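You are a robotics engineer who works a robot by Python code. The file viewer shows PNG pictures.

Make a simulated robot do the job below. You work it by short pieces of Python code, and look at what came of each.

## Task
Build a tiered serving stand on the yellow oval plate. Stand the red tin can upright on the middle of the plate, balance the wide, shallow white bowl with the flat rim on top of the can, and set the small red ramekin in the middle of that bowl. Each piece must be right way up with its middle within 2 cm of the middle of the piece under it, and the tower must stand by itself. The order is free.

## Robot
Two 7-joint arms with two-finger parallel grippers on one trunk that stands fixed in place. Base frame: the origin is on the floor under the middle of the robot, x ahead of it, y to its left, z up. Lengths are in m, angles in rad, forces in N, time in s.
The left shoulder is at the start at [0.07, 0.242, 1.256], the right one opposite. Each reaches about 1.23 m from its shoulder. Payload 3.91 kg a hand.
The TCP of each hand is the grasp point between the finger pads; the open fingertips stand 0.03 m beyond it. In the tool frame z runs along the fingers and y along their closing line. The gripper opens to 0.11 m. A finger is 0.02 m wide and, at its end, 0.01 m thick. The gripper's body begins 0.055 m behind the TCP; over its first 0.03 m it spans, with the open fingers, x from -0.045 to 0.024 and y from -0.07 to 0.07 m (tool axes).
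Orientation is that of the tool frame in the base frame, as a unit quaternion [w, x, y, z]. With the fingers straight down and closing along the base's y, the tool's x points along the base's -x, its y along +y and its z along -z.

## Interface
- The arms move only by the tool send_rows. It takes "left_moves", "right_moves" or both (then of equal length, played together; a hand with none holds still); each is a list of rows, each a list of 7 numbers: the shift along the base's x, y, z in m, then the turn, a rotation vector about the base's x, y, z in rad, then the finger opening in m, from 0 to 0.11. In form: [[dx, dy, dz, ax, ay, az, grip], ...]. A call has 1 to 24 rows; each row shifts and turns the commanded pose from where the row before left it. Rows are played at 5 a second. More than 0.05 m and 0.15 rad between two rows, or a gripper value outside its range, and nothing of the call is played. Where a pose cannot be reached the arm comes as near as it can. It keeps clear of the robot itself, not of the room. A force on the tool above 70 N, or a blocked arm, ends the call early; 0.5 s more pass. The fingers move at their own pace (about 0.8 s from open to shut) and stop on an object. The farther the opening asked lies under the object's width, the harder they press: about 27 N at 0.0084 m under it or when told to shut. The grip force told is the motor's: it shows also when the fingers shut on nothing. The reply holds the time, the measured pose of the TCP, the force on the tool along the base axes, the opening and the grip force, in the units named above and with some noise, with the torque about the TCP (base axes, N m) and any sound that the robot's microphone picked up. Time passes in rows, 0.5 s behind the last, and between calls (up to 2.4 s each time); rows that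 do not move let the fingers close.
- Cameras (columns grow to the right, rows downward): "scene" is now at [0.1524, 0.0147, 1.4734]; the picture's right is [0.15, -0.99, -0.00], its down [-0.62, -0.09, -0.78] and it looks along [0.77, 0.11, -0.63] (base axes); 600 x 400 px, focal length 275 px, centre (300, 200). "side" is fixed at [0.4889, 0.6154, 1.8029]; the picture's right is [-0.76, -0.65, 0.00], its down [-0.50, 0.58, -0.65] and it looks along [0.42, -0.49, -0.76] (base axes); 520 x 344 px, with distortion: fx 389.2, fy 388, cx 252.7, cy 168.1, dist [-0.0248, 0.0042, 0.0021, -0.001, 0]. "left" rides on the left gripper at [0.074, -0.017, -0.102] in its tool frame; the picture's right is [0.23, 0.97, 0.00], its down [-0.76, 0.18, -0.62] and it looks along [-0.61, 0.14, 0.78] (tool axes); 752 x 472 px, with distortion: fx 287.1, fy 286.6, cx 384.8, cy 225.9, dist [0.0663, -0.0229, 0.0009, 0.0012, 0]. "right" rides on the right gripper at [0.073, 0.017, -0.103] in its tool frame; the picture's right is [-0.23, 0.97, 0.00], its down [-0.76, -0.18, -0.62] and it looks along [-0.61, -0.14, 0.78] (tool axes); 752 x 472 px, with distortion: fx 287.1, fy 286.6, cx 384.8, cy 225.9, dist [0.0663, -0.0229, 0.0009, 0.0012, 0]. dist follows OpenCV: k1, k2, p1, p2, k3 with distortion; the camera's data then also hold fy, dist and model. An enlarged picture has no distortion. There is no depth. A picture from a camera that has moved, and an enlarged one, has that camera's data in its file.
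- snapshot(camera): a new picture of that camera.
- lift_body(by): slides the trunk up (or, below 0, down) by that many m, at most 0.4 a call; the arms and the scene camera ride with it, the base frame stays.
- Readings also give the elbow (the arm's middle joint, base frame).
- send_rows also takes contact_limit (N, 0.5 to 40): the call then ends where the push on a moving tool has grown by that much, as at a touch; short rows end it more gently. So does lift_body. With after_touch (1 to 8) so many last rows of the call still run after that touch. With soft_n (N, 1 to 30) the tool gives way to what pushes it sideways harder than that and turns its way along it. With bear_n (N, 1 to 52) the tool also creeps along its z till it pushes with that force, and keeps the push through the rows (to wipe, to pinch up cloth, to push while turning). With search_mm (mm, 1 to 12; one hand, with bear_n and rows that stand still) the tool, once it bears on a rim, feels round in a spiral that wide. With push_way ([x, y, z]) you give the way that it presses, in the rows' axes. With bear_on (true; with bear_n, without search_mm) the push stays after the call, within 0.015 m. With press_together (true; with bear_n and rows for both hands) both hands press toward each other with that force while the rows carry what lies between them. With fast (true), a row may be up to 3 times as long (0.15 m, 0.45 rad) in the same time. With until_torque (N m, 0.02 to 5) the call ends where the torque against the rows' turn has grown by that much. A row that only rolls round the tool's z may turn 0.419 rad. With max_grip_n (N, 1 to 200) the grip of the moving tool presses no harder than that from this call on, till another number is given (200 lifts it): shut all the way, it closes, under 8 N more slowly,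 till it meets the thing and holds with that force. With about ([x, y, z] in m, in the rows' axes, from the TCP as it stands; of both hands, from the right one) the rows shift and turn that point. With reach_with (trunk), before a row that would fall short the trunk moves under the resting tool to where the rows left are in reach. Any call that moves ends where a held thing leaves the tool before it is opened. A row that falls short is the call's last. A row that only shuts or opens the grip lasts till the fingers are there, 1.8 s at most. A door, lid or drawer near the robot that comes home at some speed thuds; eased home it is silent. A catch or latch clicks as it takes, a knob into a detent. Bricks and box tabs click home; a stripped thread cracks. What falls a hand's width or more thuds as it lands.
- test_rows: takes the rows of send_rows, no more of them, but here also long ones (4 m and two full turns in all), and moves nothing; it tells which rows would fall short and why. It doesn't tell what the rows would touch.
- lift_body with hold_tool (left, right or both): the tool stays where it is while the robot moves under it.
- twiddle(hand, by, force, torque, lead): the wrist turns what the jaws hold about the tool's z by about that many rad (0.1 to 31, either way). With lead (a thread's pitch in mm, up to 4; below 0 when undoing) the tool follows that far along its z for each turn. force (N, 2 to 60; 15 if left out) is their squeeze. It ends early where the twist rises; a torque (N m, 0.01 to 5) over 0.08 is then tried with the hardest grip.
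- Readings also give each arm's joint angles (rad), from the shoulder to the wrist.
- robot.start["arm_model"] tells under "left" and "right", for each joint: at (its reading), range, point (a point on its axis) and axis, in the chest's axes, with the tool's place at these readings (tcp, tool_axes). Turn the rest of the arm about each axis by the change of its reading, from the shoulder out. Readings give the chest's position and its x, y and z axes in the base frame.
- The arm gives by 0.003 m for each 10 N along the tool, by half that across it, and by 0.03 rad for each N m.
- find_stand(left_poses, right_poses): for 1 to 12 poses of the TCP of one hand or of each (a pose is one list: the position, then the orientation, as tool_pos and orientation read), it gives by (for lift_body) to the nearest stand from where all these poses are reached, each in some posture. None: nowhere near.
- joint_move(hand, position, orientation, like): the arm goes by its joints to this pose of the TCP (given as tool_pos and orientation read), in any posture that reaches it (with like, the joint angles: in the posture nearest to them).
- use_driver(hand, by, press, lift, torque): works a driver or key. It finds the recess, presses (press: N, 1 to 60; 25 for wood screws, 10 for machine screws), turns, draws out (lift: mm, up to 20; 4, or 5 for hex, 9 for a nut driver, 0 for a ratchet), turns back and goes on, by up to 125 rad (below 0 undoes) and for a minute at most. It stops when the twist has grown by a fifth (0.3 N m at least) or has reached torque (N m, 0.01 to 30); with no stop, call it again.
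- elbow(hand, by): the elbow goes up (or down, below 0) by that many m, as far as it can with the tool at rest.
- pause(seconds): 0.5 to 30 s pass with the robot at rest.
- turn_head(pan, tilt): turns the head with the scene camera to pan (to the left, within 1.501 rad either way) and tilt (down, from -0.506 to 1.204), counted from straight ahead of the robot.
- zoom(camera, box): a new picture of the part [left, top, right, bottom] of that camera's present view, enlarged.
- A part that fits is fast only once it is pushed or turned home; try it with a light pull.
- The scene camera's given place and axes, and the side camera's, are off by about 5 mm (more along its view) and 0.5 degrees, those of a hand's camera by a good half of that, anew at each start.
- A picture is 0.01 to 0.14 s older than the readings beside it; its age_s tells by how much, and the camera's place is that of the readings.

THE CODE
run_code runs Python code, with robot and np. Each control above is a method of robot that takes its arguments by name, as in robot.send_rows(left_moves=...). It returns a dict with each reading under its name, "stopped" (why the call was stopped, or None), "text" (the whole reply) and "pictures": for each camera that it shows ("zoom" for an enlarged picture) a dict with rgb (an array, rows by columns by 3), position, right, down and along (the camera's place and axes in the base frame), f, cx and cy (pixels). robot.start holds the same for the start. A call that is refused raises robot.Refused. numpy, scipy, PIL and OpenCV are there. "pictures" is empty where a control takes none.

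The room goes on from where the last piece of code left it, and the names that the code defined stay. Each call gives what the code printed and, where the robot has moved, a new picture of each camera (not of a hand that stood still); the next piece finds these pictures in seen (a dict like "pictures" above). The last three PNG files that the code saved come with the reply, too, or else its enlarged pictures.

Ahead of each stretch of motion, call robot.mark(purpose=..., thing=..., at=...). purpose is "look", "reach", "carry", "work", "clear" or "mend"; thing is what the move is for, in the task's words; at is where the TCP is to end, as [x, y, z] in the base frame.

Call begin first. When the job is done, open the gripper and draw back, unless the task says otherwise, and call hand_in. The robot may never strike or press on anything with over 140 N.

Request:
begin()

```text
The code runs in /workdir/runs/start0.
time: 0.0
left_tool_pos: [0.6092, 0.3148, 1.2414]
left_orientation: [-0.001, 0.0, 1.0, 0.001]
left_contact_force: [0.1, -0.2, -0.2]
left_ft_torque: [-0.03, 0.03, 0.0]
left_opening: 0.1098
left_gripper_force: 0.0
left_joint angles: [1.368, 1.054, -0.929, 2.15, 1.742, -2.011, 1.1]
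left_elbow: [0.3626, 0.6991, 1.2217]
right_tool_pos: [0.8912, -0.2286, 1.1999]
right_orientation: [-0.001, -0.001, 1.0, -0.001]
right_contact_force: [-1.2, 0.4, -0.1]
right_ft_torque: [-0.03, 0.0, 0.01]
right_opening: 0.1102
right_gripper_force: 0.0
right_joint angles: [1.381, 0.597, -0.983, 1.471, 1.337, -2.018, 0.773]
right_elbow: [0.533, -0.5201, 1.1883]
trunk travel left (down, up): [-0.701, 0.239]
chest position: [0.0134, 0.0012, 1.255]
chest axes: [[1.0, -0.0002, -0.0099], [0.0002, 1.0, -0.0012], [0.0099, 0.0012, 0.9999]]
head pan, tilt: [0.147, 0.672]
at 0 s; pictures: scene, right, left, side
```

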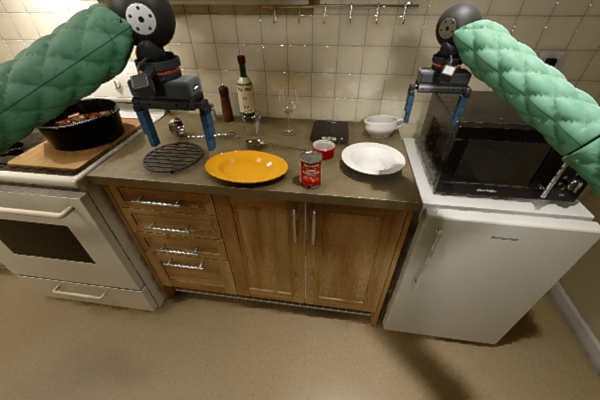

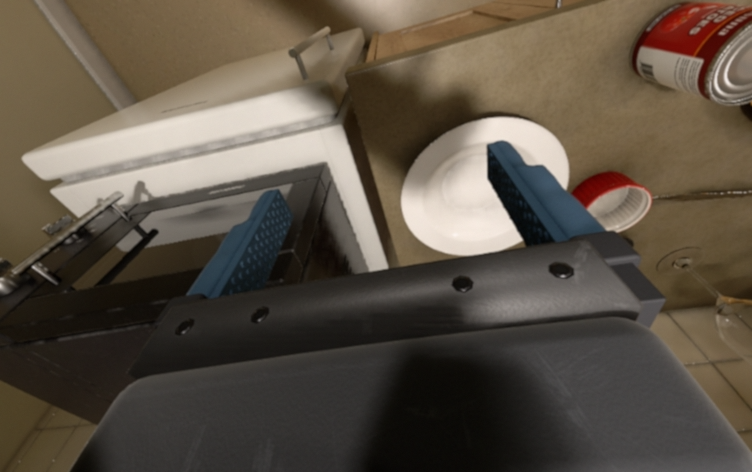

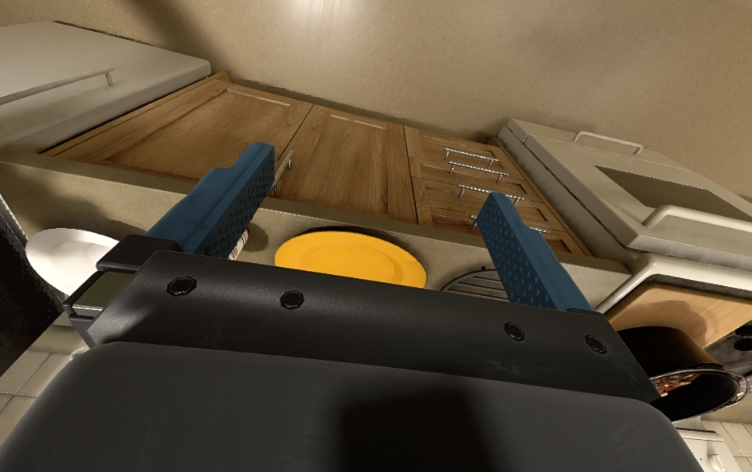

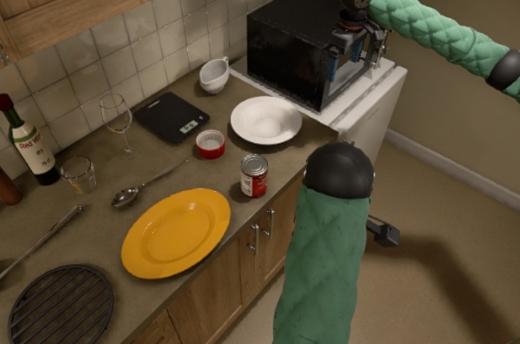

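```python
import numpy as np, cv2
from PIL import Image
print(robot.start.keys())
print(robot.start['arm_model'])
for k,p in robot.start['pictures'].items():
    print(k,{a:b for a,b in p.items() if a!='rgb'})
z1=robot.zoom(camera='scene',box=[270,120,420,220])
z2=robot.zoom(camera='side',box=[180,85,320,205])
z3=robot.zoom(camera='scene',box=[185,120,335,220])
for z in (z1,z2,z3):
    p=z['pictures']['zoom']; print(p['rgb'].shape,{a:b for a,b in p.items() if a!='rgb'})
```

```text
dict_keys(['stopped', 'text', 'time', 'left_tool_pos', 'left_orientation', 'left_contact_force', 'left_ft_torque', 'left_opening', 'left_gripper_force', 'left_joint angles', 'left_elbow', 'right_tool_pos', 'right_orientation', 'right_contact_force', 'right_ft_torque', 'right_opening', 'right_gripper_force', 'right_joint angles', 'right_elbow', 'trunk travel left (down, up)', 'chest position', 'chest axes', 'head pan, tilt', 'pictures', 'arm_model'])
{'left': {'at': [1.36816, 1.05488, -0.92799, 2.1499, 1.74184, -2.01027, 1.09903], 'range': [[-1.15192, 2.96706], [-0.40143, 2.56563], [-2.56563, 2.56563], [0.03491, 2.51327], [-2.86234, 2.86234], [-2.00713, 2.00713], [-3.00197, 3.00197]], 'point': [[0.0575, 0.1543, 0.0015], [0.0575, 0.241, 0.0016], [0.1361, 0.3821, -0.0135], [0.349, 0.6968, -0.032], [0.4446, 0.5868, 0.0433], [0.5814, 0.3129, 0.1898], [0.5825, 0.313, 0.1348]], 'axis': [[0.0, -1.0, -0.0012], [0.1914, -0.0012, 0.9815], [-0.4842, -0.8699, 0.0934], [0.3585, -0.2946, -0.8858], [-0.403, 0.8071, -0.4315], [-0.8908, -0.4541, -0.0174], [-0.0186, -0.0019, 0.9998]], 'slides': [False, False, False, False, False, False, False], 'tcp': [0.585, 0.3132, -0.0002], 'tool_axes': [[-0.9998, 0.0004, -0.0186], [0.0004, 1.0, 0.0019], [0.0186, 0.0019, -0.9998]]}, 'right': {'at': [1.38003, 0.5962, -0.98332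, 1.47219, 1.33762, -2.01812, 0.77301], 'range': [[-1.15192, 2.96706], [-0.40143, 2.56563], [-2.56563, 2.56563], [0.03491, 2.51327], [-2.86234, 2.86234], [-2.00713, 2.00713], [-3.00197, 3.00197]], 'point': [[0.0575, -0.1574, 0.0011], [0.0575, -0.244, 0.001], [0.1896, -0.3351, -0.0232], [0.5185, -0.5221, -0.0627], [0.6482, -0.4448, 0.0012], [0.8645, -0.2311, 0.1523], [0.8655, -0.231, 0.0973]], 'axis': [[0.0, -1.0, -0.0012], [-0.1799, 0.0012, -0.9837], [0.8139, -0.5614, -0.1495], [-0.1565, -0.4597, 0.8742], [0.6369, 0.6295, 0.445], [0.6983, -0.7157, 0.013], [0.0191, 0.0005, -0.9998]], 'slides': [False, False, False, False, False, False, False], 'tcp': [0.8681, -0.231, -0.0377], 'tool_axes': [[-0.9998, -0.0002, -0.0191], [-0.0002, 1.0, 0.0005], [0.0191, 0.0005, -0.9998]]}}
scene {'position': array([0.1524, 0.0147, 1.4734]), 'right': array([ 1.463e-01, -9.892e-01, -3.000e-04]), 'down': array([-0.624 , -0.0921, -0.7759]), 'along': array([ 0.7676,  0.1137, -0.6308]), 'f': 274.6, 'cx': 300.0, 'cy': 200.0, 'age_s': 0.025}
right {'position': array([ 0.8184, -0.2123,  1.3029]), 'right': array([ 0.2261,  0.9741, -0.0033]), 'down': array([ 0.763 , -0.175 ,  0.6223]), 'along': array([ 0.6055, -0.1432, -0.7829]), 'f': 287.1, 'cx': 384.8, 'cy': 225.9, 'fy': 286.6, 'dist': array([ 0.0663, -0.0229,  0.0009,  0.0012,  0.    ]), 'model': 'radial', 'age_s': 0.025}
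left {'position': array([0.537 , 0.2982, 1.3453]), 'right': array([-2.270e-01,  9.739e-01,  1.000e-04]), 'down': array([0.7629, 0.1778, 0.6216]), 'along': array([ 0.6054,  0.1412, -0.7833]), 'f': 287.1, 'cx': 384.8, 'cy': 225.9, 'fy': 286.6, 'dist': array([ 0.0663, -0.0229,  0.0009,  0.0012,  0.    ]), 'model': 'radial', 'age_s': 0.046}
side {'position': array([0.4889, 0.6154, 1.8029]), 'right': array([-0.7595, -0.6505,  0.    ]), 'down': array([-0.4955,  0.5786, -0.6478]), 'along': array([ 0.4214, -0.492 , -0.7618]), 'f': 389.2, 'cx': 252.7, 'cy': 168.1, 'fy': 388.0, 'dist': array([-0.0248,  0.0042,  0.0021, -0.001 ,  0.    ]), 'model': 'radial', 'age_s': 0.063}
(400, 600, 3) {'position': array([0.1524, 0.0147, 1.4734]), 'right': array([ 1.463e-01, -9.892e-01, -3.000e-04]), 'down': array([-0.624 , -0.0921, -0.7759]), 'along': array([ 0.7676,  0.1137, -0.6308]), 'f': 1098.4, 'cx': 120.0, 'cy': 320.0, 'age_s': 0.025}
(347, 520, 3) {'position': array([0.4889, 0.6154, 1.8029]), 'right': array([-0.7595, -0.6505,  0.    ]), 'down': array([-0.4955,  0.5786, -0.6478]), 'along': array([ 0.4214, -0.492 , -0.7618]), 'f': 1117.6, 'cx': 267.5, 'cy': 240.3, 'age_s': 0.063}
(400, 600, 3) {'position': array([0.1524, 0.0147, 1.4734]), 'right': array([ 1.463e-01, -9.892e-01, -3.000e-04]), 'down': array([-0.624 , -0.0921, -0.7759]), 'along': array([ 0.7676,  0.1137, -0.6308]), 'f': 1098.4, 'cx': 460.0, 'cy': 320.0, 'age_s': 0.025}
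at 0 s; pictures: 002_zoom.png, 003_zoom.png, 004_zoom.png
```

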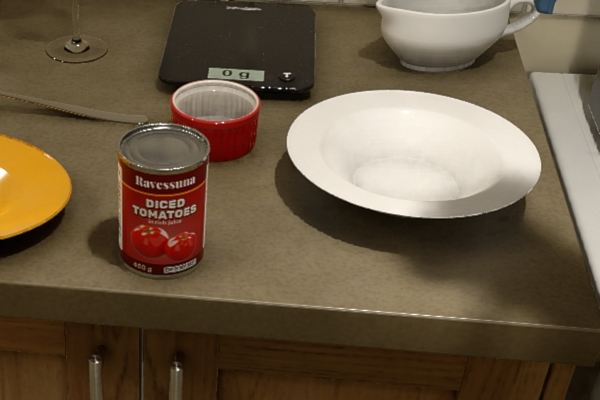

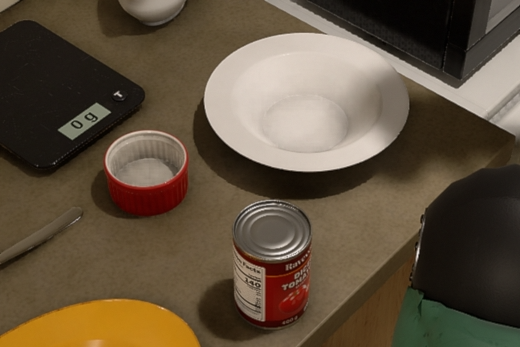

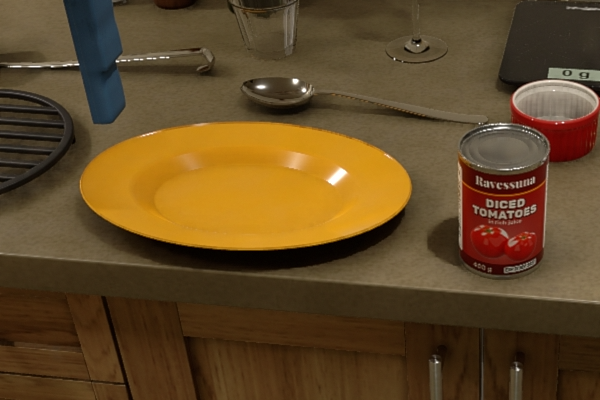

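```python
import pickle
def ray(p,u,v):
    if 'dist' in p and p.get('dist') is not None:
        K=np.array([[p['f'],0,p['cx']],[0,p.get('fy',p['f']),p['cy']],[0,0,1.]])
        x,y=cv2.undistortPoints(np.array([[[u,v]]],float),K,np.array(p['dist'],float)).ravel()
    else:
        x=(u-p['cx'])/p['f']; y=(v-p['cy'])/p.get('fy',p['f'])
    d=np.array(p['along'])+x*np.array(p['right'])+y*np.array(p['down'])
    return np.array(p['position']),d/np.linalg.norm(d)
def proj(p,X):
    X=np.atleast_2d(X)-np.array(p['position'])
    c=np.stack([X@np.array(p['right']),X@np.array(p['down']),X@np.array(p['along'])],1)
    x=c[:,0]/c[:,2]; y=c[:,1]/c[:,2]
    if p.get('dist') is not None:
        k1,k2,p1,p2,k3=p['dist']; r2=x*x+y*y; s=1+k1*r2+k2*r2*r2+k3*r2**3
        x,y=x*s+2*p1*x*y+p2*(r2+2*x*x), y*s+p1*(r2+2*y*y)+2*p2*x*y
    return np.stack([p['cx']+p['f']*x,p['cy']+p.get('fy',p['f'])*y],1)
def tri(*obs):
    A=np.zeros((3,3));b=np.zeros(3)
    rs=[ray(*o) for o in obs]
    for o,d in rs:
        M=np.eye(3)-np.outer(d,d);A+=M;b+=M@o
    X=np.linalg.solve(A,b)
    return X,[np.linalg.norm(np.cross(X-o,d)) for o,d in rs]
def onz(p,u,v,z):
    o,d=ray(p,u,v); return o+d*(z-o[2])/d[2]
def Z(cam,box):
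    return robot.zoom(camera=cam,box=box)['pictures']['zoom']
def save(img,name,scale=1):
    im=Image.fromarray(np.asarray(img).astype(np.uint8))
    if scale!=1: im=im.resize((int(im.width*scale),int(im.height*scale)),Image.BICUBIC)
    im.save(name)
np.set_printoptions(precision=4,suppress=True)
S=robot.start['pictures']
sA=Z('scene',[285,130,385,196.67])
sB=Z('scene',[322,125,422,191.67])
sC=Z('scene',[196,135,296,201.67])
dA=Z('side',[187,122,287,202])
dB=Z('side',[222,88,312,152])
dC=Z('side',[110,180,245,285])
rA=Z('right',[560,0,752,250])
rB=Z('right',[385,100,585,270])
lC=Z('left',[260,210,440,300])
save(sA['rgb'],'a.png',2);save(dA['rgb'],'b.png',2);save(rA['rgb'],'c.png',1.6)
```

```text
at 0 s; pictures: a.png, b.png, c.png
```

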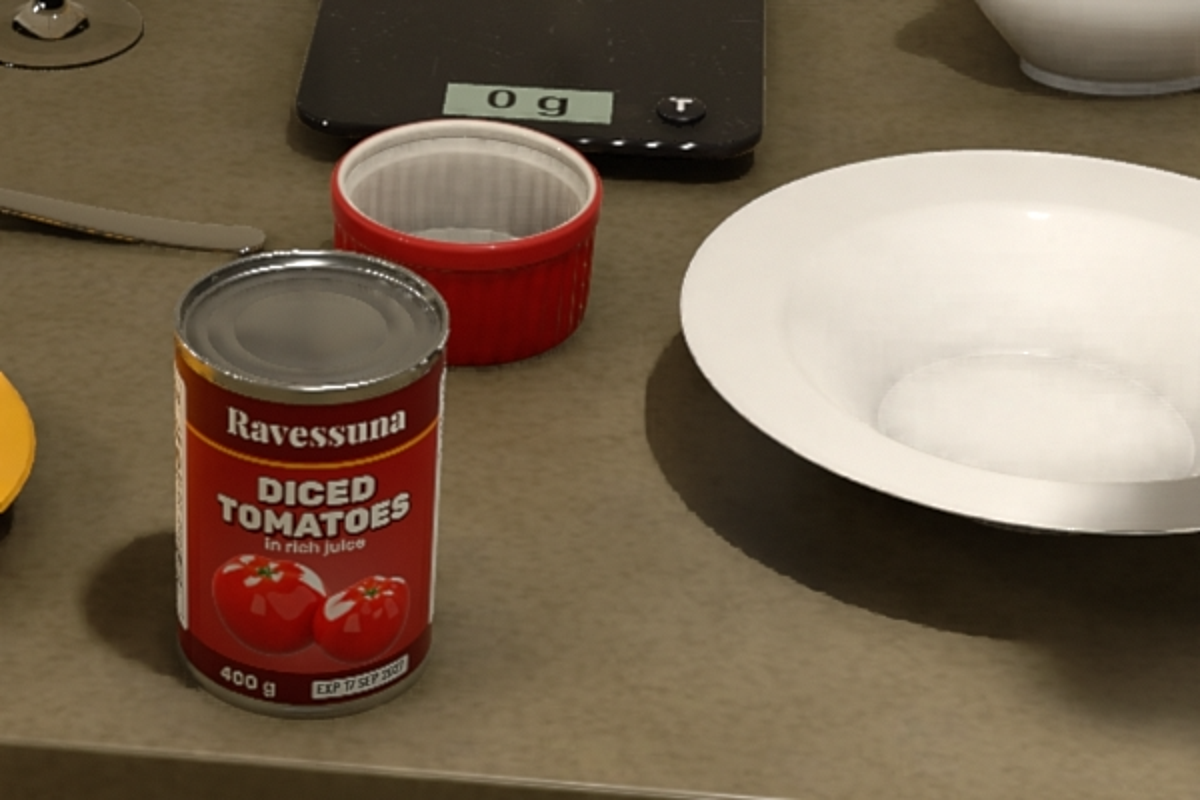

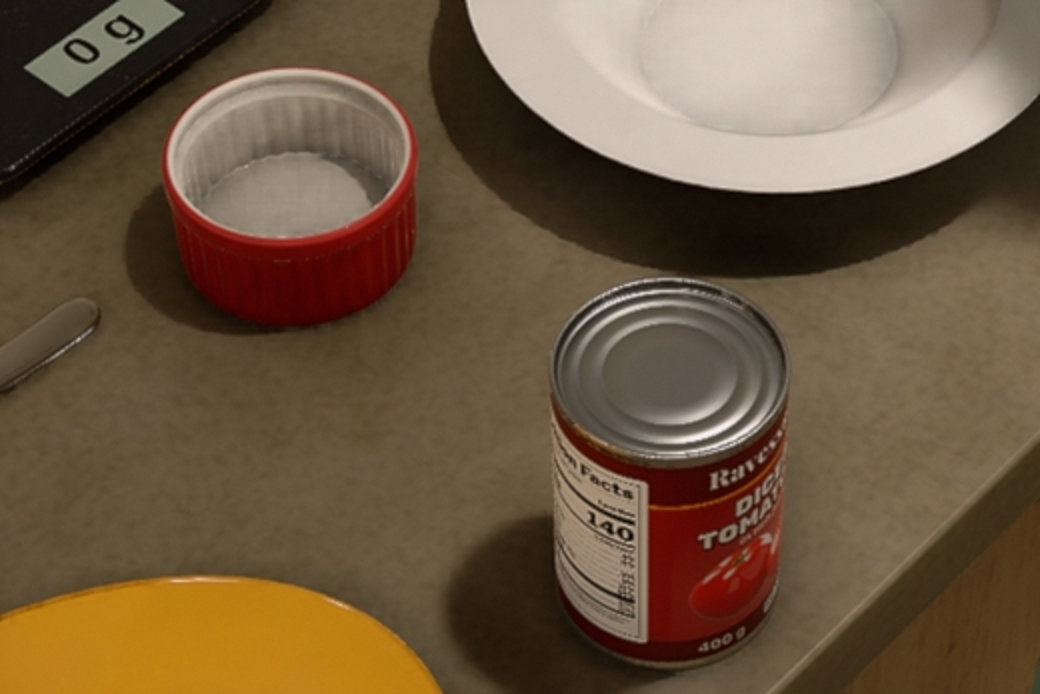

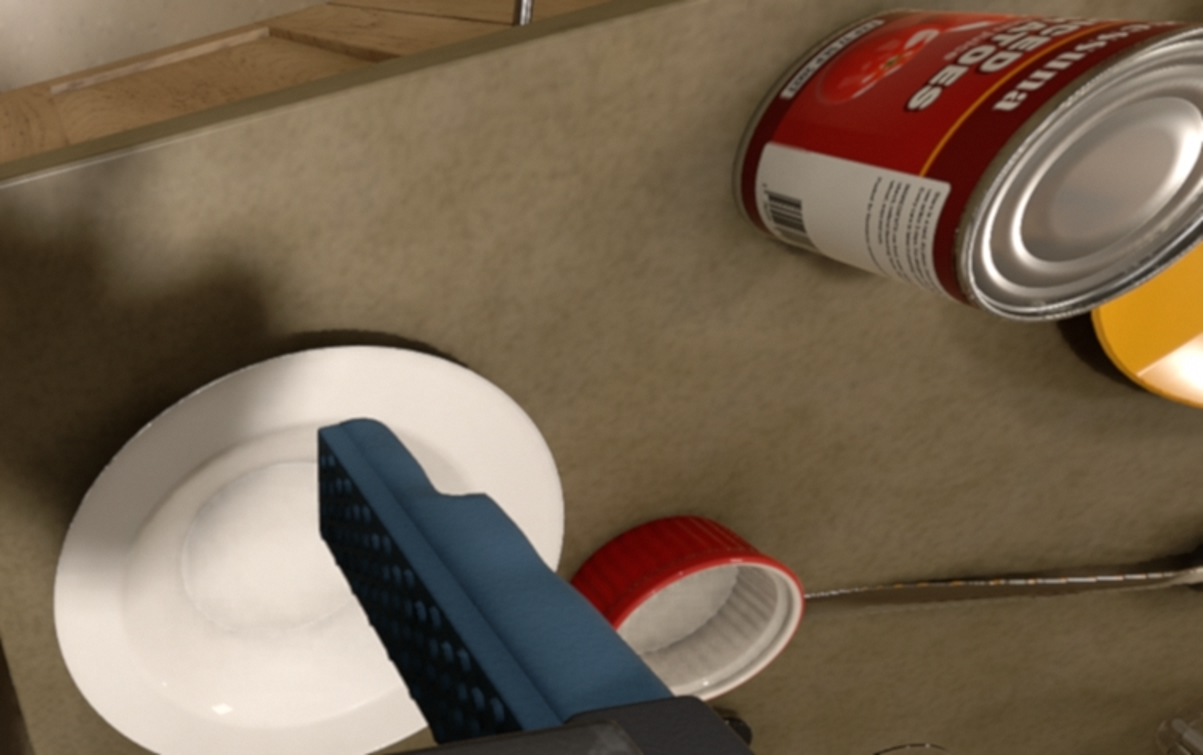

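```python
save(sB['rgb'],'a.png',2);save(dB['rgb'],'b.png',2);save(rB['rgb'],'c.png',1.6)
print(rB['rgb'].shape,rA['rgb'].shape)
```

```text
(472, 752, 3) (472, 752, 3)
at 0 s; pictures: a.png, b.png, c.png
```

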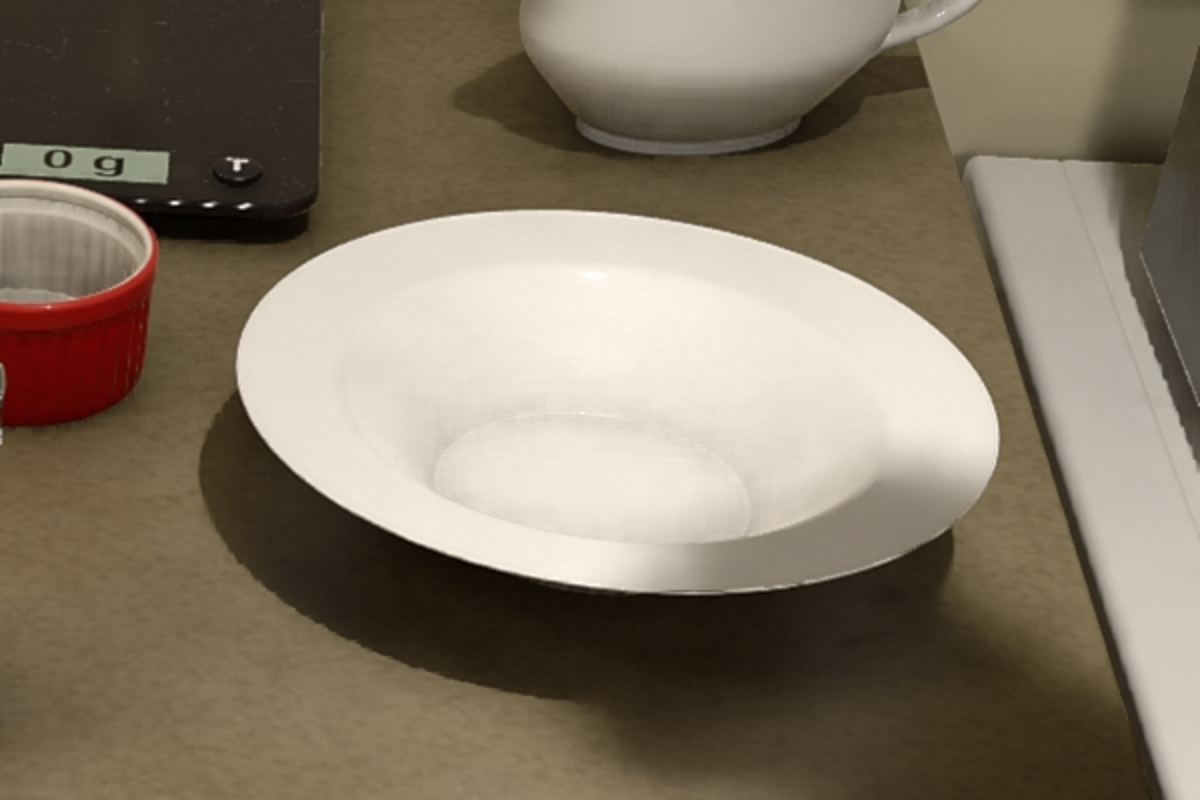

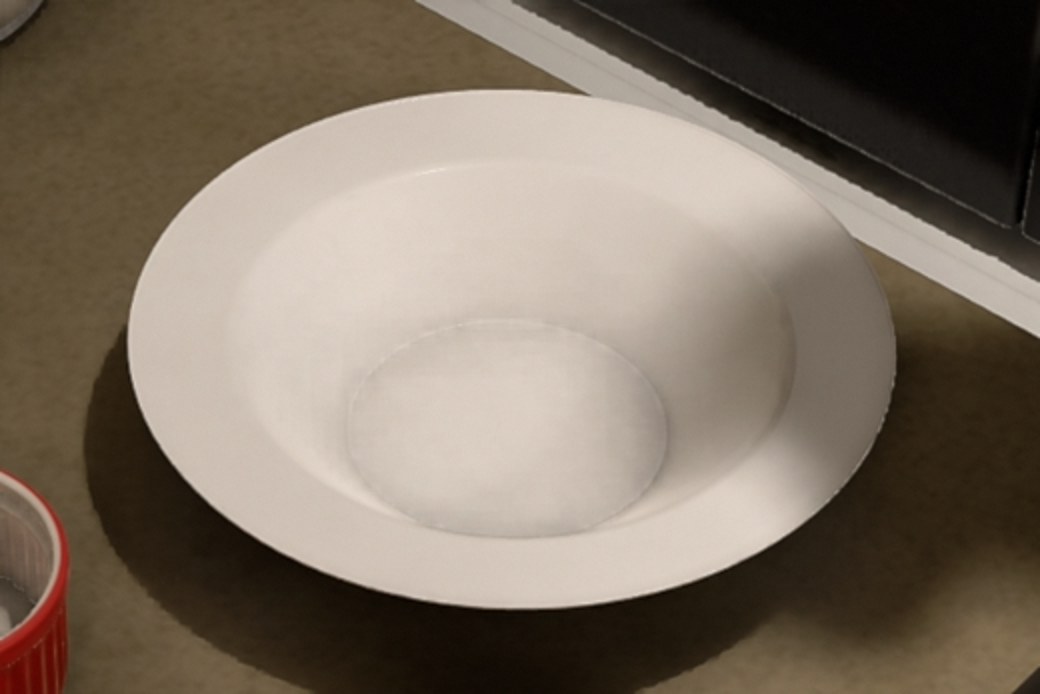

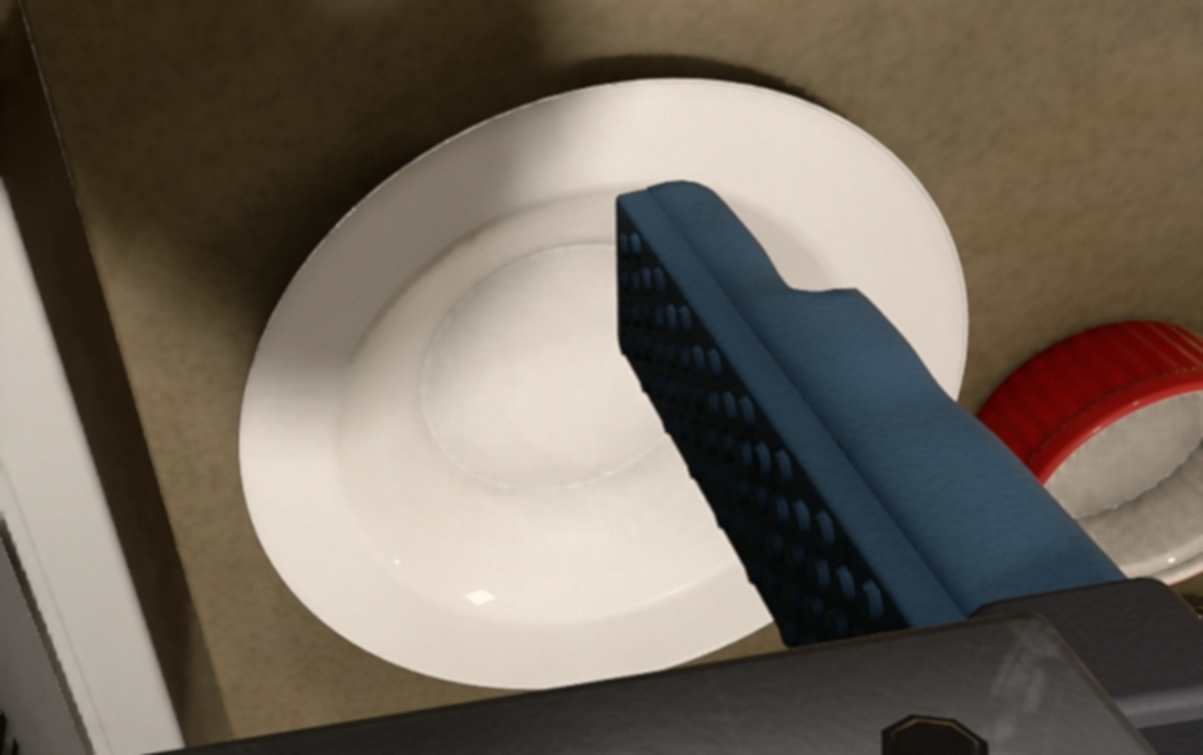

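```python
save(sC['rgb'],'a.png',2);save(dC['rgb'],'b.png',2);save(lC['rgb'],'c.png',1.6)
```

```text
at 0 s; pictures: a.png, b.png, c.png
```

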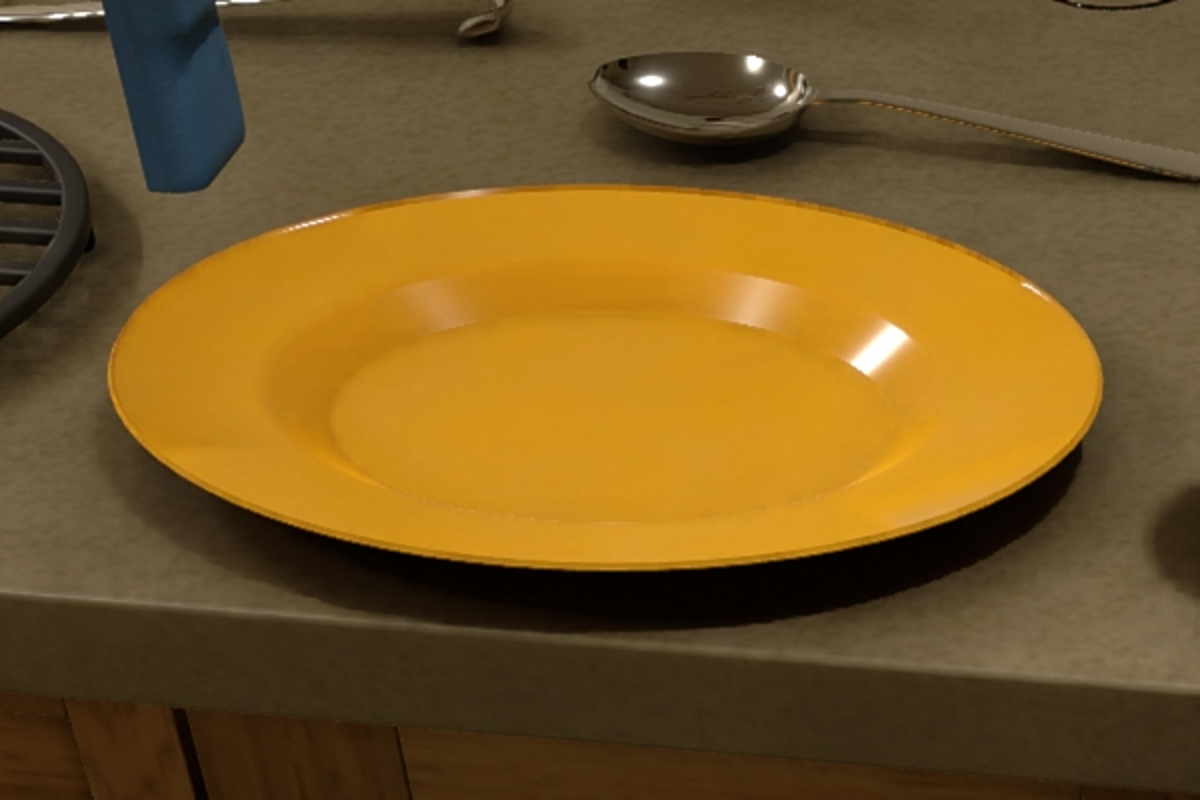

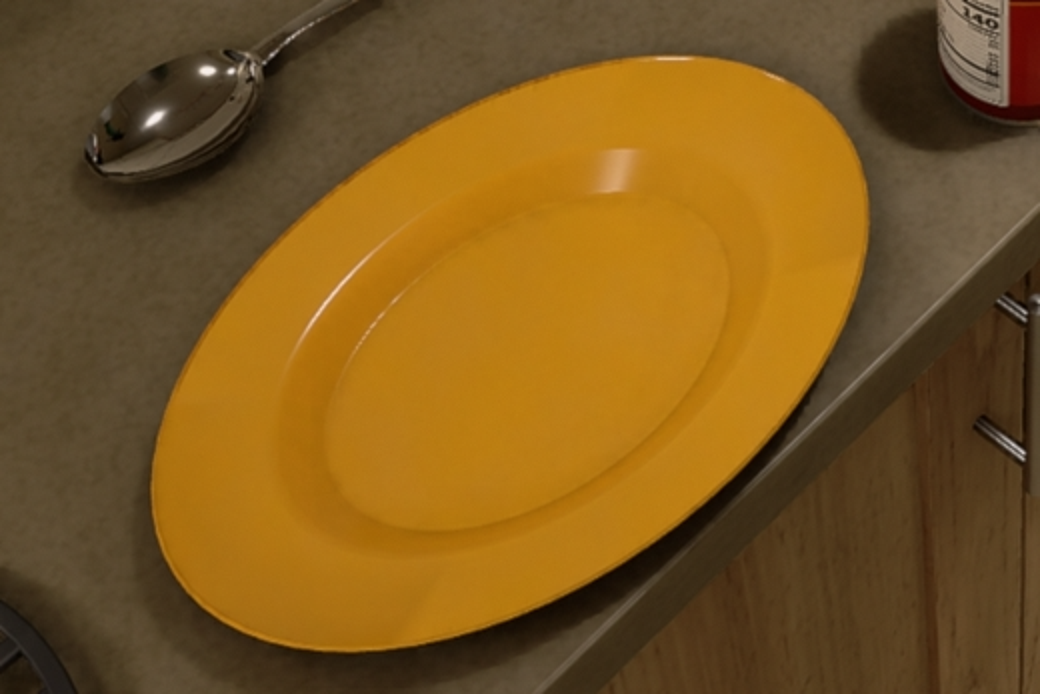

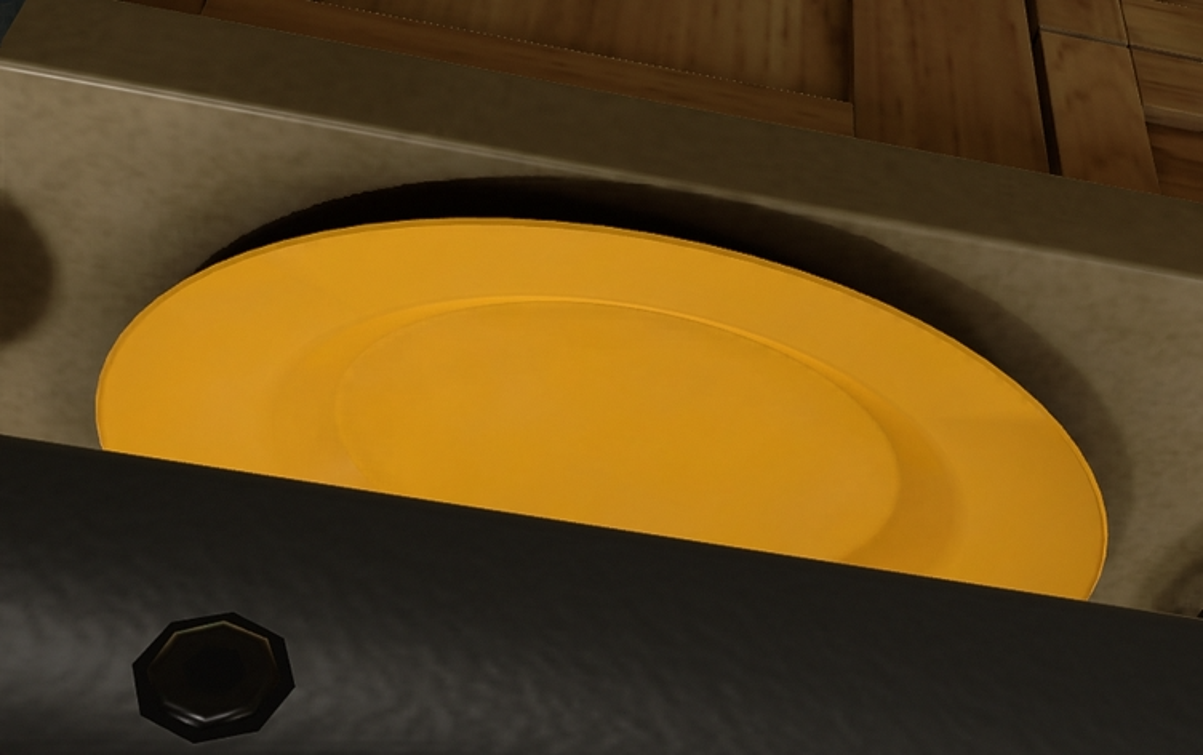

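```python
from scipy.optimize import least_squares
from scipy.spatial.transform import Rotation as R
from scipy.ndimage import map_coordinates, gaussian_filter
TH=np.linspace(0,2*np.pi,361)
def curve(q,th=TH):
    if len(q)==4: return np.stack([q[0]+q[3]*np.cos(th),q[1]+q[3]*np.sin(th),q[2]+0*th],1)
    c,s=np.cos(q[5]),np.sin(q[5]);x=q[3]*np.cos(th);y=q[4]*np.sin(th)
    return np.stack([q[0]+c*x-s*y,q[1]+s*x+c*y,q[2]+0*th],1)
def corr(p,c):
    # c: shift (camera axes) and small turn (camera axes)
    M=np.stack([p['right'],p['down'],p['along']],1)
    M2=M@R.from_rotvec(c[3:]).as_matrix()
    q=dict(p);q['position']=np.array(p['position'])+M@c[:3];q['right'],q['down'],q['along']=M2.T
    return q
def sdist(P,pts):
    a=P[:-1];b=P[1:];d=b-a;L=(d*d).sum(1)+1e-12
    w=pts[:,None,:]-a[None]
    t=np.clip((w*d).sum(2)/L,0,1)
    e=w-t[...,None]*d;D=np.linalg.norm(e,axis=2);i=D.argmin(1);k=np.arange(len(pts))
    return D[k,i]*np.sign(d[i,0]*w[k,i,1]-d[i,1]*w[k,i,0])
A=lambda l,s:(np.array(l,float))/s
obs=[
('bowl','scene',sB,A([(237,370),(262,303),(400,229),(550,209),(700,226),(850,274),(960,353),(999,435),(960,519),(850,574),(700,594),(550,581),(400,537),(290,467)],2)),
('bowl','side',dB,A([(128,340),(160,240),(300,128),(500,89),(700,126),(860,246),(896,360),(840,490),(700,578),(530,608),(350,581),(200,494)],2)),
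('bowl','right',rB,A([(239,450),(270,320),(400,172),(550,97),(680,78),(820,107),(930,198),(968,320),(760,630),(520,688),(380,659),(270,566)],1.6)),
('bowlfloor','scene',sB,A([(434,478),(470,431),(570,412),(680,434),(750,505)],2)),
('bowlfloor','side',dB,A([(349,425),(400,349),(500,319),(600,343),(667,430),(620,509),(400,510)],2)),
('bowlfloor','right',rB,A([(423,390),(460,303),(600,243),(540,488),(460,467),(640,455)],1.6)),
('bowlin','scene',sB,A([(342,380),(450,273),(590,262),(750,297),(886,440),(800,524),(660,543),(500,519),(400,466)],2)),
('bowlin','side',dB,A([(229,340),(300,218),(430,168),(520,160),(700,215),(796,350),(720,480),(520,538),(350,498)],2)),
('bowlin','right',rB,A([(336,430),(400,289),(600,190),(396,563),(560,621),(700,588),(820,258)],1.6)),
('can','scene',sA,A([(176,318),(215,273),(310,250),(400,268),(449,322),(410,369),(315,391),(220,371)],2)),
('can','side',dA,A([(551,368),(590,301),(670,277),(750,301),(790,368),(755,431),(670,458),(585,432)],2)),
('can','right',rA,A([(957,260),(985,180),(1080,85),(1190,28),(1030,321),(1120,298),(1190,247)],1.6)),
('canb','scene',sA,A([(186,668),(240,705),(310,718),(380,707),(425,670)],2)),
('canb','side',dA,A([(570,620),(610,656),(665,669),(720,658),(762,622)],2)),
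('canb','right',rA,A([(734,185),(750,120),(800,58),(860,20)],1.6)),
('ram','scene',sA,A([(333,185),(375,137),(465,118),(560,141),(602,190),(555,236),(470,251),(375,231)],2)),
('ram','side',dA,A([(164,160),(205,94),(290,67),(380,92),(417,155),(380,218),(290,247),(200,222)],2)),
('ram','right',rA,A([(805,600),(775,562),(720,556),(650,588),(770,664),(710,699)],1.6)),
('ramb','scene',sA,A([(460,366),(520,359),(570,335)],2)),
('ramb','side',dA,A([(195,285),(240,317),(295,326),(350,315),(400,276)],2)),
('ramb','right',rA,A([(580,570),(620,535),(680,517)],1.6)),
('plate','scene',sC,A([(108,375),(150,298),(300,222),(450,192),(600,184),(800,202),(950,242),(1060,305),(1103,385),(1050,468),(900,535),(750,562),(600,570),(400,552),(250,510),(150,450)],2)),
('plate','side',dC,A([(151,500),(190,355),(300,219),(450,114),(600,63),(700,56),(810,95),(869,215),(830,352),(700,508),(550,602),(350,652),(230,627),(170,566)],2)),
('plate','left',lC,A([(96,410),(130,327),(250,252),(480,217),(700,243),(900,310),(1050,412),(1107,535),(1092,594)],1.6)),
('platef','scene',sC,A([(331,420),(400,349),(500,319),(600,311),(740,323),(865,373),(850,484),(600,521),(420,497)],2)),
('platef','side',dC,A([(326,440),(370,328),(450,253),(610,193),(700,216),(729,280),(680,406),(560,496),(430,530),(350,503)],2)),
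('platef','left',lC,A([(336,410),(400,328),(550,303),(750,343),(870,415),(899,485),(850,552)],1.6)),
]
init={'bowl':[1.03,-.13,.95,.11],'bowlfloor':[1.03,-.13,.91,.05],'bowlin':[1.03,-.13,.94,.08],'can':[.86,.09,1.0,.037],'canb':[.86,.09,.9,.037],'ram':[1.06,.06,.95,.045],'ramb':[1.06,.06,.9,.04],'plate':[.9,.32,.92,.1,.16,0],'platef':[.9,.32,.9,.06,.09,0]}
links=[('bowl','bowlfloor'),('bowl','bowlin'),('can','canb'),('ram','ramb'),('plate','platef')]
cams=['scene','side','right','left']
sig={'scene':[.004,.004,.007,.007,.007,.007],'side':[.004,.004,.007,.007,.007,.007],'right':[.0025,.0025,.004,.005,.005,.005],'left':[.0025,.0025,.004,.005,.005,.005]}
def bundle(obs,init,links,extra=None,C0=None):
    names=list(init)
    x0=np.concatenate([init[n] for n in names]+[np.zeros(6) if C0 is None else C0[c] for c in cams])
    def un(x):
        Q={};i=0
        for n in names: Q[n]=x[i:i+len(init[n])];i+=len(init[n])
        C={c:x[i+6*k:i+6*k+6] for k,c in enumerate(cams)}
        return Q,C
    def res(x,show=False):
        Q,C=un(x);r=[]
        for n,c,p,pts in obs:
            e=sdist(proj(corr(p,C[c]),curve(Q[n])),pts);r.append(e/1.0)
            if show: print(n,c,round(float(np.sqrt((e*e).mean())),2),end='; ')
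        for a,b in links: r.append((Q[a][:2]-Q[b][:2])/.0003)
        for c in cams: r.append(C[c]/np.array(sig[c]))
        if extra: r.append(extra(Q,C))
        return np.concatenate(r)
    s=least_squares(res,x0,x_scale=.01,loss='soft_l1',f_scale=2)
    res(s.x,True);print()
    sd=np.sqrt(np.diag(np.linalg.pinv(s.jac.T@s.jac)))
    return (*un(s.x),un(sd)[0])
ex=lambda Q,C:np.array([(Q['can'][3]-Q['canb'][3])/.0005,(Q['canb'][2]-Q['ramb'][2])/.002])
Q,C,SD=bundle(obs,init,links,ex)
for n in Q: print(n,Q[n],SD[n][:3])
print(C)
```

```text
bowl scene 0.5; bowl side 0.16; bowl right 0.84; bowlfloor scene 0.4; bowlfloor side 0.48; bowlfloor right 0.88; bowlin scene 1.37; bowlin side 1.34; bowlin right 2.65; can scene 0.63; can side 0.45; can right 1.26; canb scene 0.74; canb side 0.72; canb right 0.64; ram scene 0.66; ram side 0.58; ram right 1.01; ramb scene 0.25; ramb side 0.37; ramb right 0.36; plate scene 0.44; plate side 0.29; plate left 0.45; platef scene 1.53; platef side 0.69; platef left 0.67; 
bowl [ 1.0732 -0.13    0.9493  0.1155] [0.0037 0.0025 0.0036]
bowlfloor [ 1.0731 -0.1299  0.9104  0.0492] [0.0037 0.0026 0.0039]
bowlin [ 1.0732 -0.1298  0.9465  0.0841] [0.0037 0.0025 0.0037]
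can [0.9378 0.088  1.0136 0.0376] [0.003  0.0021 0.0033]
canb [0.9377 0.0881 0.9045 0.0371] [0.003  0.0021 0.0038]
ram [1.1413 0.0578 0.9492 0.045 ] [0.004  0.0024 0.0037]
ramb [1.1414 0.0579 0.9045 0.0418] [0.004  0.0024 0.0039]
plate [ 0.9867  0.3343  0.93    0.1087  0.1572 -0.0554] [0.0033 0.0026 0.0037]
platef [ 0.9867  0.3341  0.9102  0.0615  0.0906 -0.0559] [0.0034 0.0026 0.0038]
{'scene': array([ 0.0056, -0.0014, -0.0035, -0.0043, -0.0006,  0.0077]), 'side': array([-0.0036,  0.    ,  0.0016,  0.0053,  0.0012, -0.006 ]), 'right': array([ 0.0016,  0.0014, -0.0034,  0.0034, -0.0055,  0.0008]), 'left': array([ 0.    , -0.0037,  0.0015,  0.0064, -0.0001,  0.001 ])}
at 0 s; pictures: none, as the robot has not moved
```

```python
g1=Z('scene',[70,20,280,160]); g2=Z('scene',[345,5,535,131.7]); g3=Z('side',[300,0,420,85])
save(g1['rgb'],'a.png',2);save(g2['rgb'],'b.png',2);save(g3['rgb'],'c.png',2)
cs=corr(sC,C['scene'])
print('edge',onz(cs,0,590/2,.9045),onz(cs,600,690/2,.9045))
cs=corr(z1['pictures']['zoom'],C['scene'])
print('edge',onz(cs,300,305,.9045),onz(cs,595,329,.9045),onz(cs,520,60,.9045))
```

```text
edge [0.8795 0.4901 0.9045] [0.8792 0.1308 0.9045]
edge [ 0.881  -0.0342  0.9045] [ 0.8815 -0.271   0.9045] [ 1.369  -0.2767  0.9045]
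at 0 s; pictures: a.png, b.png, c.png
```

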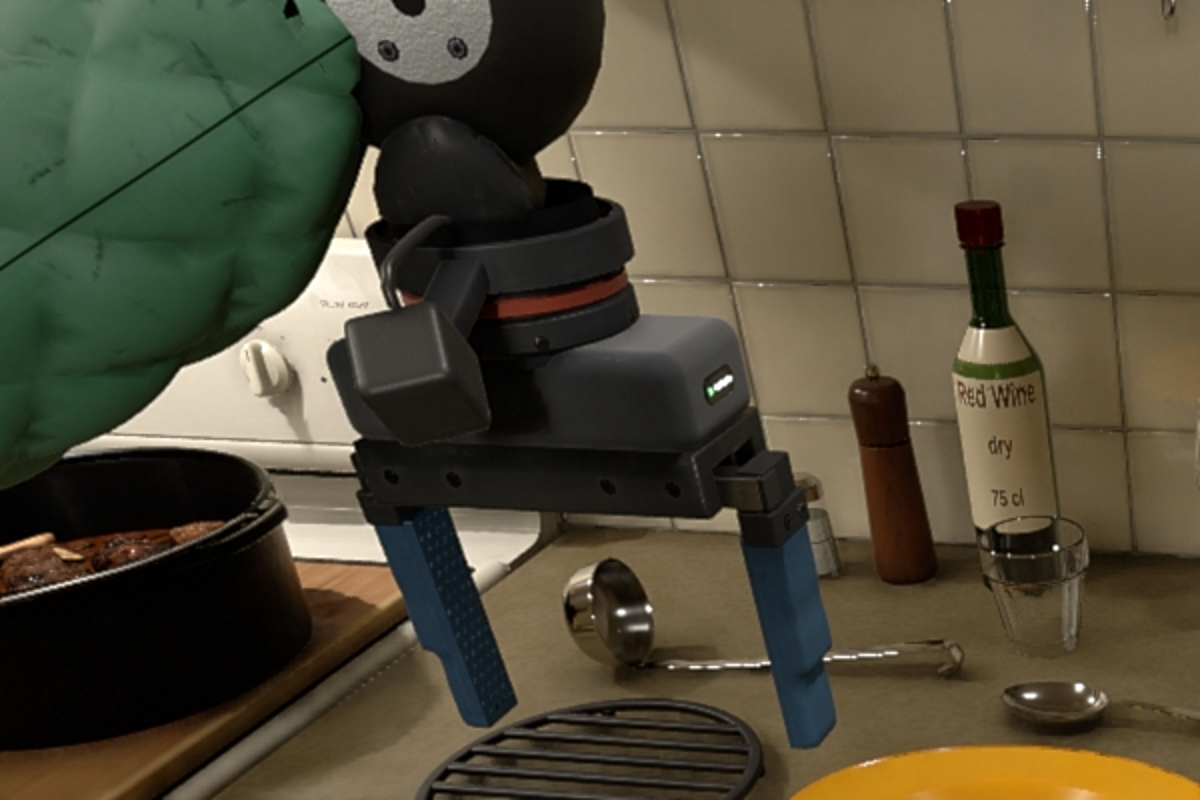

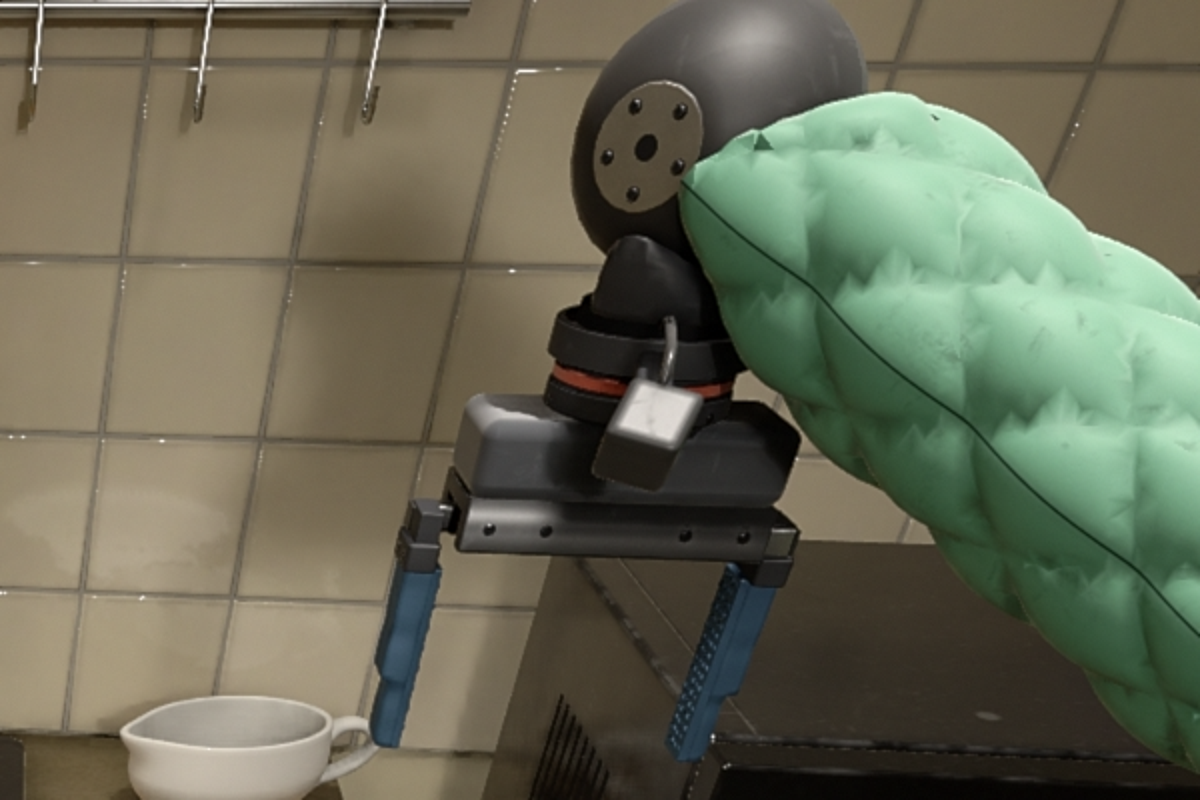

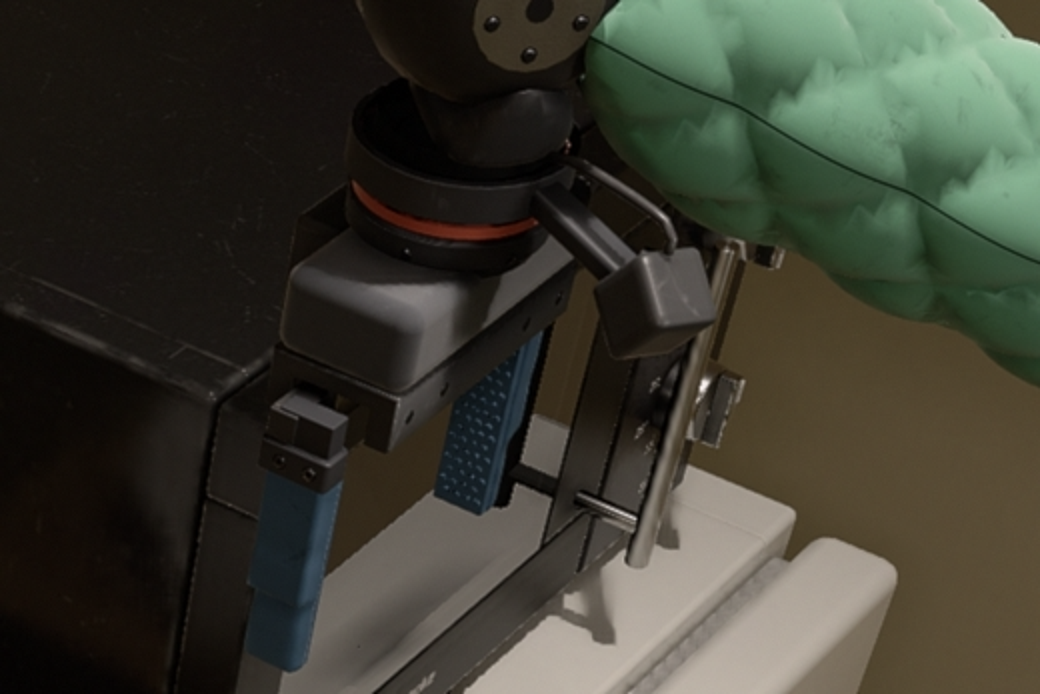

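```python
from scipy.interpolate import PchipInterpolator, CubicSpline
from scipy.spatial.transform import Slerp
last=robot.start
def q2R(q): return R.from_quat([q[1],q[2],q[3],q[0]])
def R2q(r): x,y,z,w=r.as_quat(); return [w,x,y,z]
def pose(h): return np.array(last[h+'_tool_pos'],float),q2R(last[h+'_orientation'])
DOWN=q2R([0,0,1,0])
def ori(head,tilt,roll=0):
    # heading about z, tilt forward from straight down, roll about the tool's z (degrees)
    return R.from_euler('z',head,degrees=True)*R.from_euler('y',-tilt,degrees=True)*DOWN*R.from_euler('z',roll,degrees=True)
def bez(P,t):
    P=[np.outer(np.ones_like(t),p) for p in P]
    while len(P)>1: P=[a*(1-t[:,None])+b*t[:,None] for a,b in zip(P[:-1],P[1:])]
    return P[0]
def ease(n,a=.3):
    t=(np.arange(n)+.5)/n; v=np.minimum(1,np.minimum(t,1-t)/a); v=np.sin(v*np.pi/2)
    return np.r_[0,np.cumsum(v)]/v.sum()
def plan(p0,r0,ctrl,r1,g0,g1,n,rspan=(0,1),gspan=(0,.7)):
    t=np.linspace(0,1,400);B=bez([p0]+[np.array(c,float) for c in ctrl],t)
    L=np.r_[0,np.cumsum(np.linalg.norm(np.diff(B,axis=0),axis=1))];s=ease(n)
    P=np.stack([np.interp(s*L[-1],L,B[:,i]) for i in range(3)],1)
    u=np.clip((s-rspan[0])/(rspan[1]-rspan[0]),0,1);w=(r1*r0.inv()).as_rotvec()
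    g=g0+(g1-g0)*np.clip((s-gspan[0])/(gspan[1]-gspan[0]),0,1)
    rows=np.c_[np.diff(P,axis=0),np.outer(np.diff(u),w),g[1:]]
    assert np.linalg.norm(rows[:,:3],axis=1).max()<=.05 and np.linalg.norm(rows[:,3:6],axis=1).max()<=.15,(np.linalg.norm(rows[:,:3],axis=1).max(),np.linalg.norm(rows[:,3:6],axis=1).max())
    return rows.tolist(),P
def send(h,rows,**k):
    global last
    last=robot.send_rows(**{h+'_moves':rows},**k); rep(h); return last
def rep(h):
    r=q2R(last[h+'_orientation']).as_matrix()
    print('t',last['time'],'stopped',last['stopped'],'pos',last[h+'_tool_pos'],'z',r[:,2],'y',r[:,1],'F',last[h+'_contact_force'],'T',last[h+'_ft_torque'],'open',last[h+'_opening'],'gF',last[h+'_gripper_force'],[l for l in last['text'].split('\n') if 'sound' in l or 'mean' in l])
PZ=lambda p,r:list(map(float,list(p)+R2q(r)))
print(robot.find_stand(left_poses=[PZ([.938,.088,.985],ori(-5,35)),PZ([.987,.334,.991],ori(-5,35))])['text'])
for roll in (90,-90):
    print(roll,robot.find_stand(right_poses=[PZ([.97,-.14,.94],ori(5,63,roll)),PZ([.90,.285,1.06],ori(30,63,roll))])['text'])
for tl in (30,40,45,50):
    print(tl,robot.find_stand(right_poses=[PZ([1.141,.058,.94],ori(15,tl)),PZ([.987,.334,1.06],ori(30,tl))])['text'])
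p0,r0=pose('left');rc=ori(-5,35);zc=rc.as_matrix()[:,2]
gcan=np.array([.9378,.088,.985]);pre=gcan-.10*zc
rows,P=plan(p0,r0,[pre-.10*zc,pre],rc,.11,.11,14)
print(P);print(robot.test_rows(left_moves=rows)['text'])
```

```text
by: 0.0
90 by: 0.0
-90 by: 0.0
30 by: None
40 by: None
45 by: -0.1
50 by: -0.1
[[0.6092 0.3148 1.2414]
 [0.6138 0.3102 1.2394]
 [0.6268 0.2971 1.2337]
 [0.6466 0.2774 1.2248]
 [0.6704 0.2541 1.2137]
 [0.6952 0.2303 1.2015]
 [0.7201 0.2071 1.1887]
 [0.745  0.1845 1.1751]
 [0.7702 0.1626 1.1603]
 [0.7954 0.142  1.1442]
 [0.8207 0.123  1.1261]
 [0.8449 0.1072 1.1062]
 [0.8645 0.0973 1.0869]
 [0.8767 0.0936 1.0724]
 [0.8807 0.093  1.0669]]
every row is in reach
at 0 s; pictures: scene, side
```

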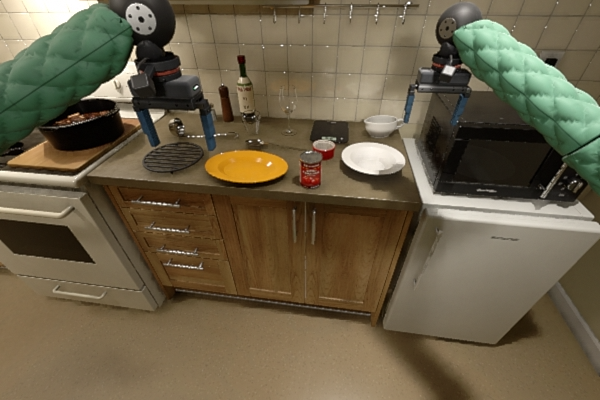

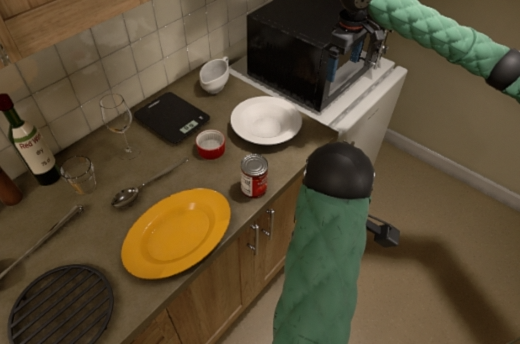

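```python
for tl in (30,35,40,45,50,55,60):
    a=robot.find_stand(left_poses=[PZ([1.136,.059,.94],ori(-10,tl)),PZ([.982,.334,1.06],ori(5,tl))])['text']
    b=robot.find_stand(right_poses=[PZ([1.136,.057,.94],ori(15,tl)),PZ([.982,.332,1.06],ori(30,tl))])['text']
    wl=np.array([1.136,.059,.94])-.19*ori(-10,tl).as_matrix()[:,2];wr=np.array([1.136,.057,.94])-.19*ori(15,tl).as_matrix()[:,2]
    print(tl,a,round(np.linalg.norm(wl-[.071,.242,1.256]),3),b,round(np.linalg.norm(wr-[.071,-.242,1.256]),3))
```

```text
30 by: -0.1 0.997 by: None 1.022
35 by: 0.0 0.985 by: None 1.01
40 by: -0.1 0.974 by: -0.1 0.999
45 by: -0.1 0.964 by: -0.1 0.989
50 by: -0.1 0.955 by: -0.1 0.98
55 by: -0.1 0.948 by: -0.1 0.973
60 by: -0.1 0.942 by: -0.1 0.967
at 0 s; pictures: scene, side
```

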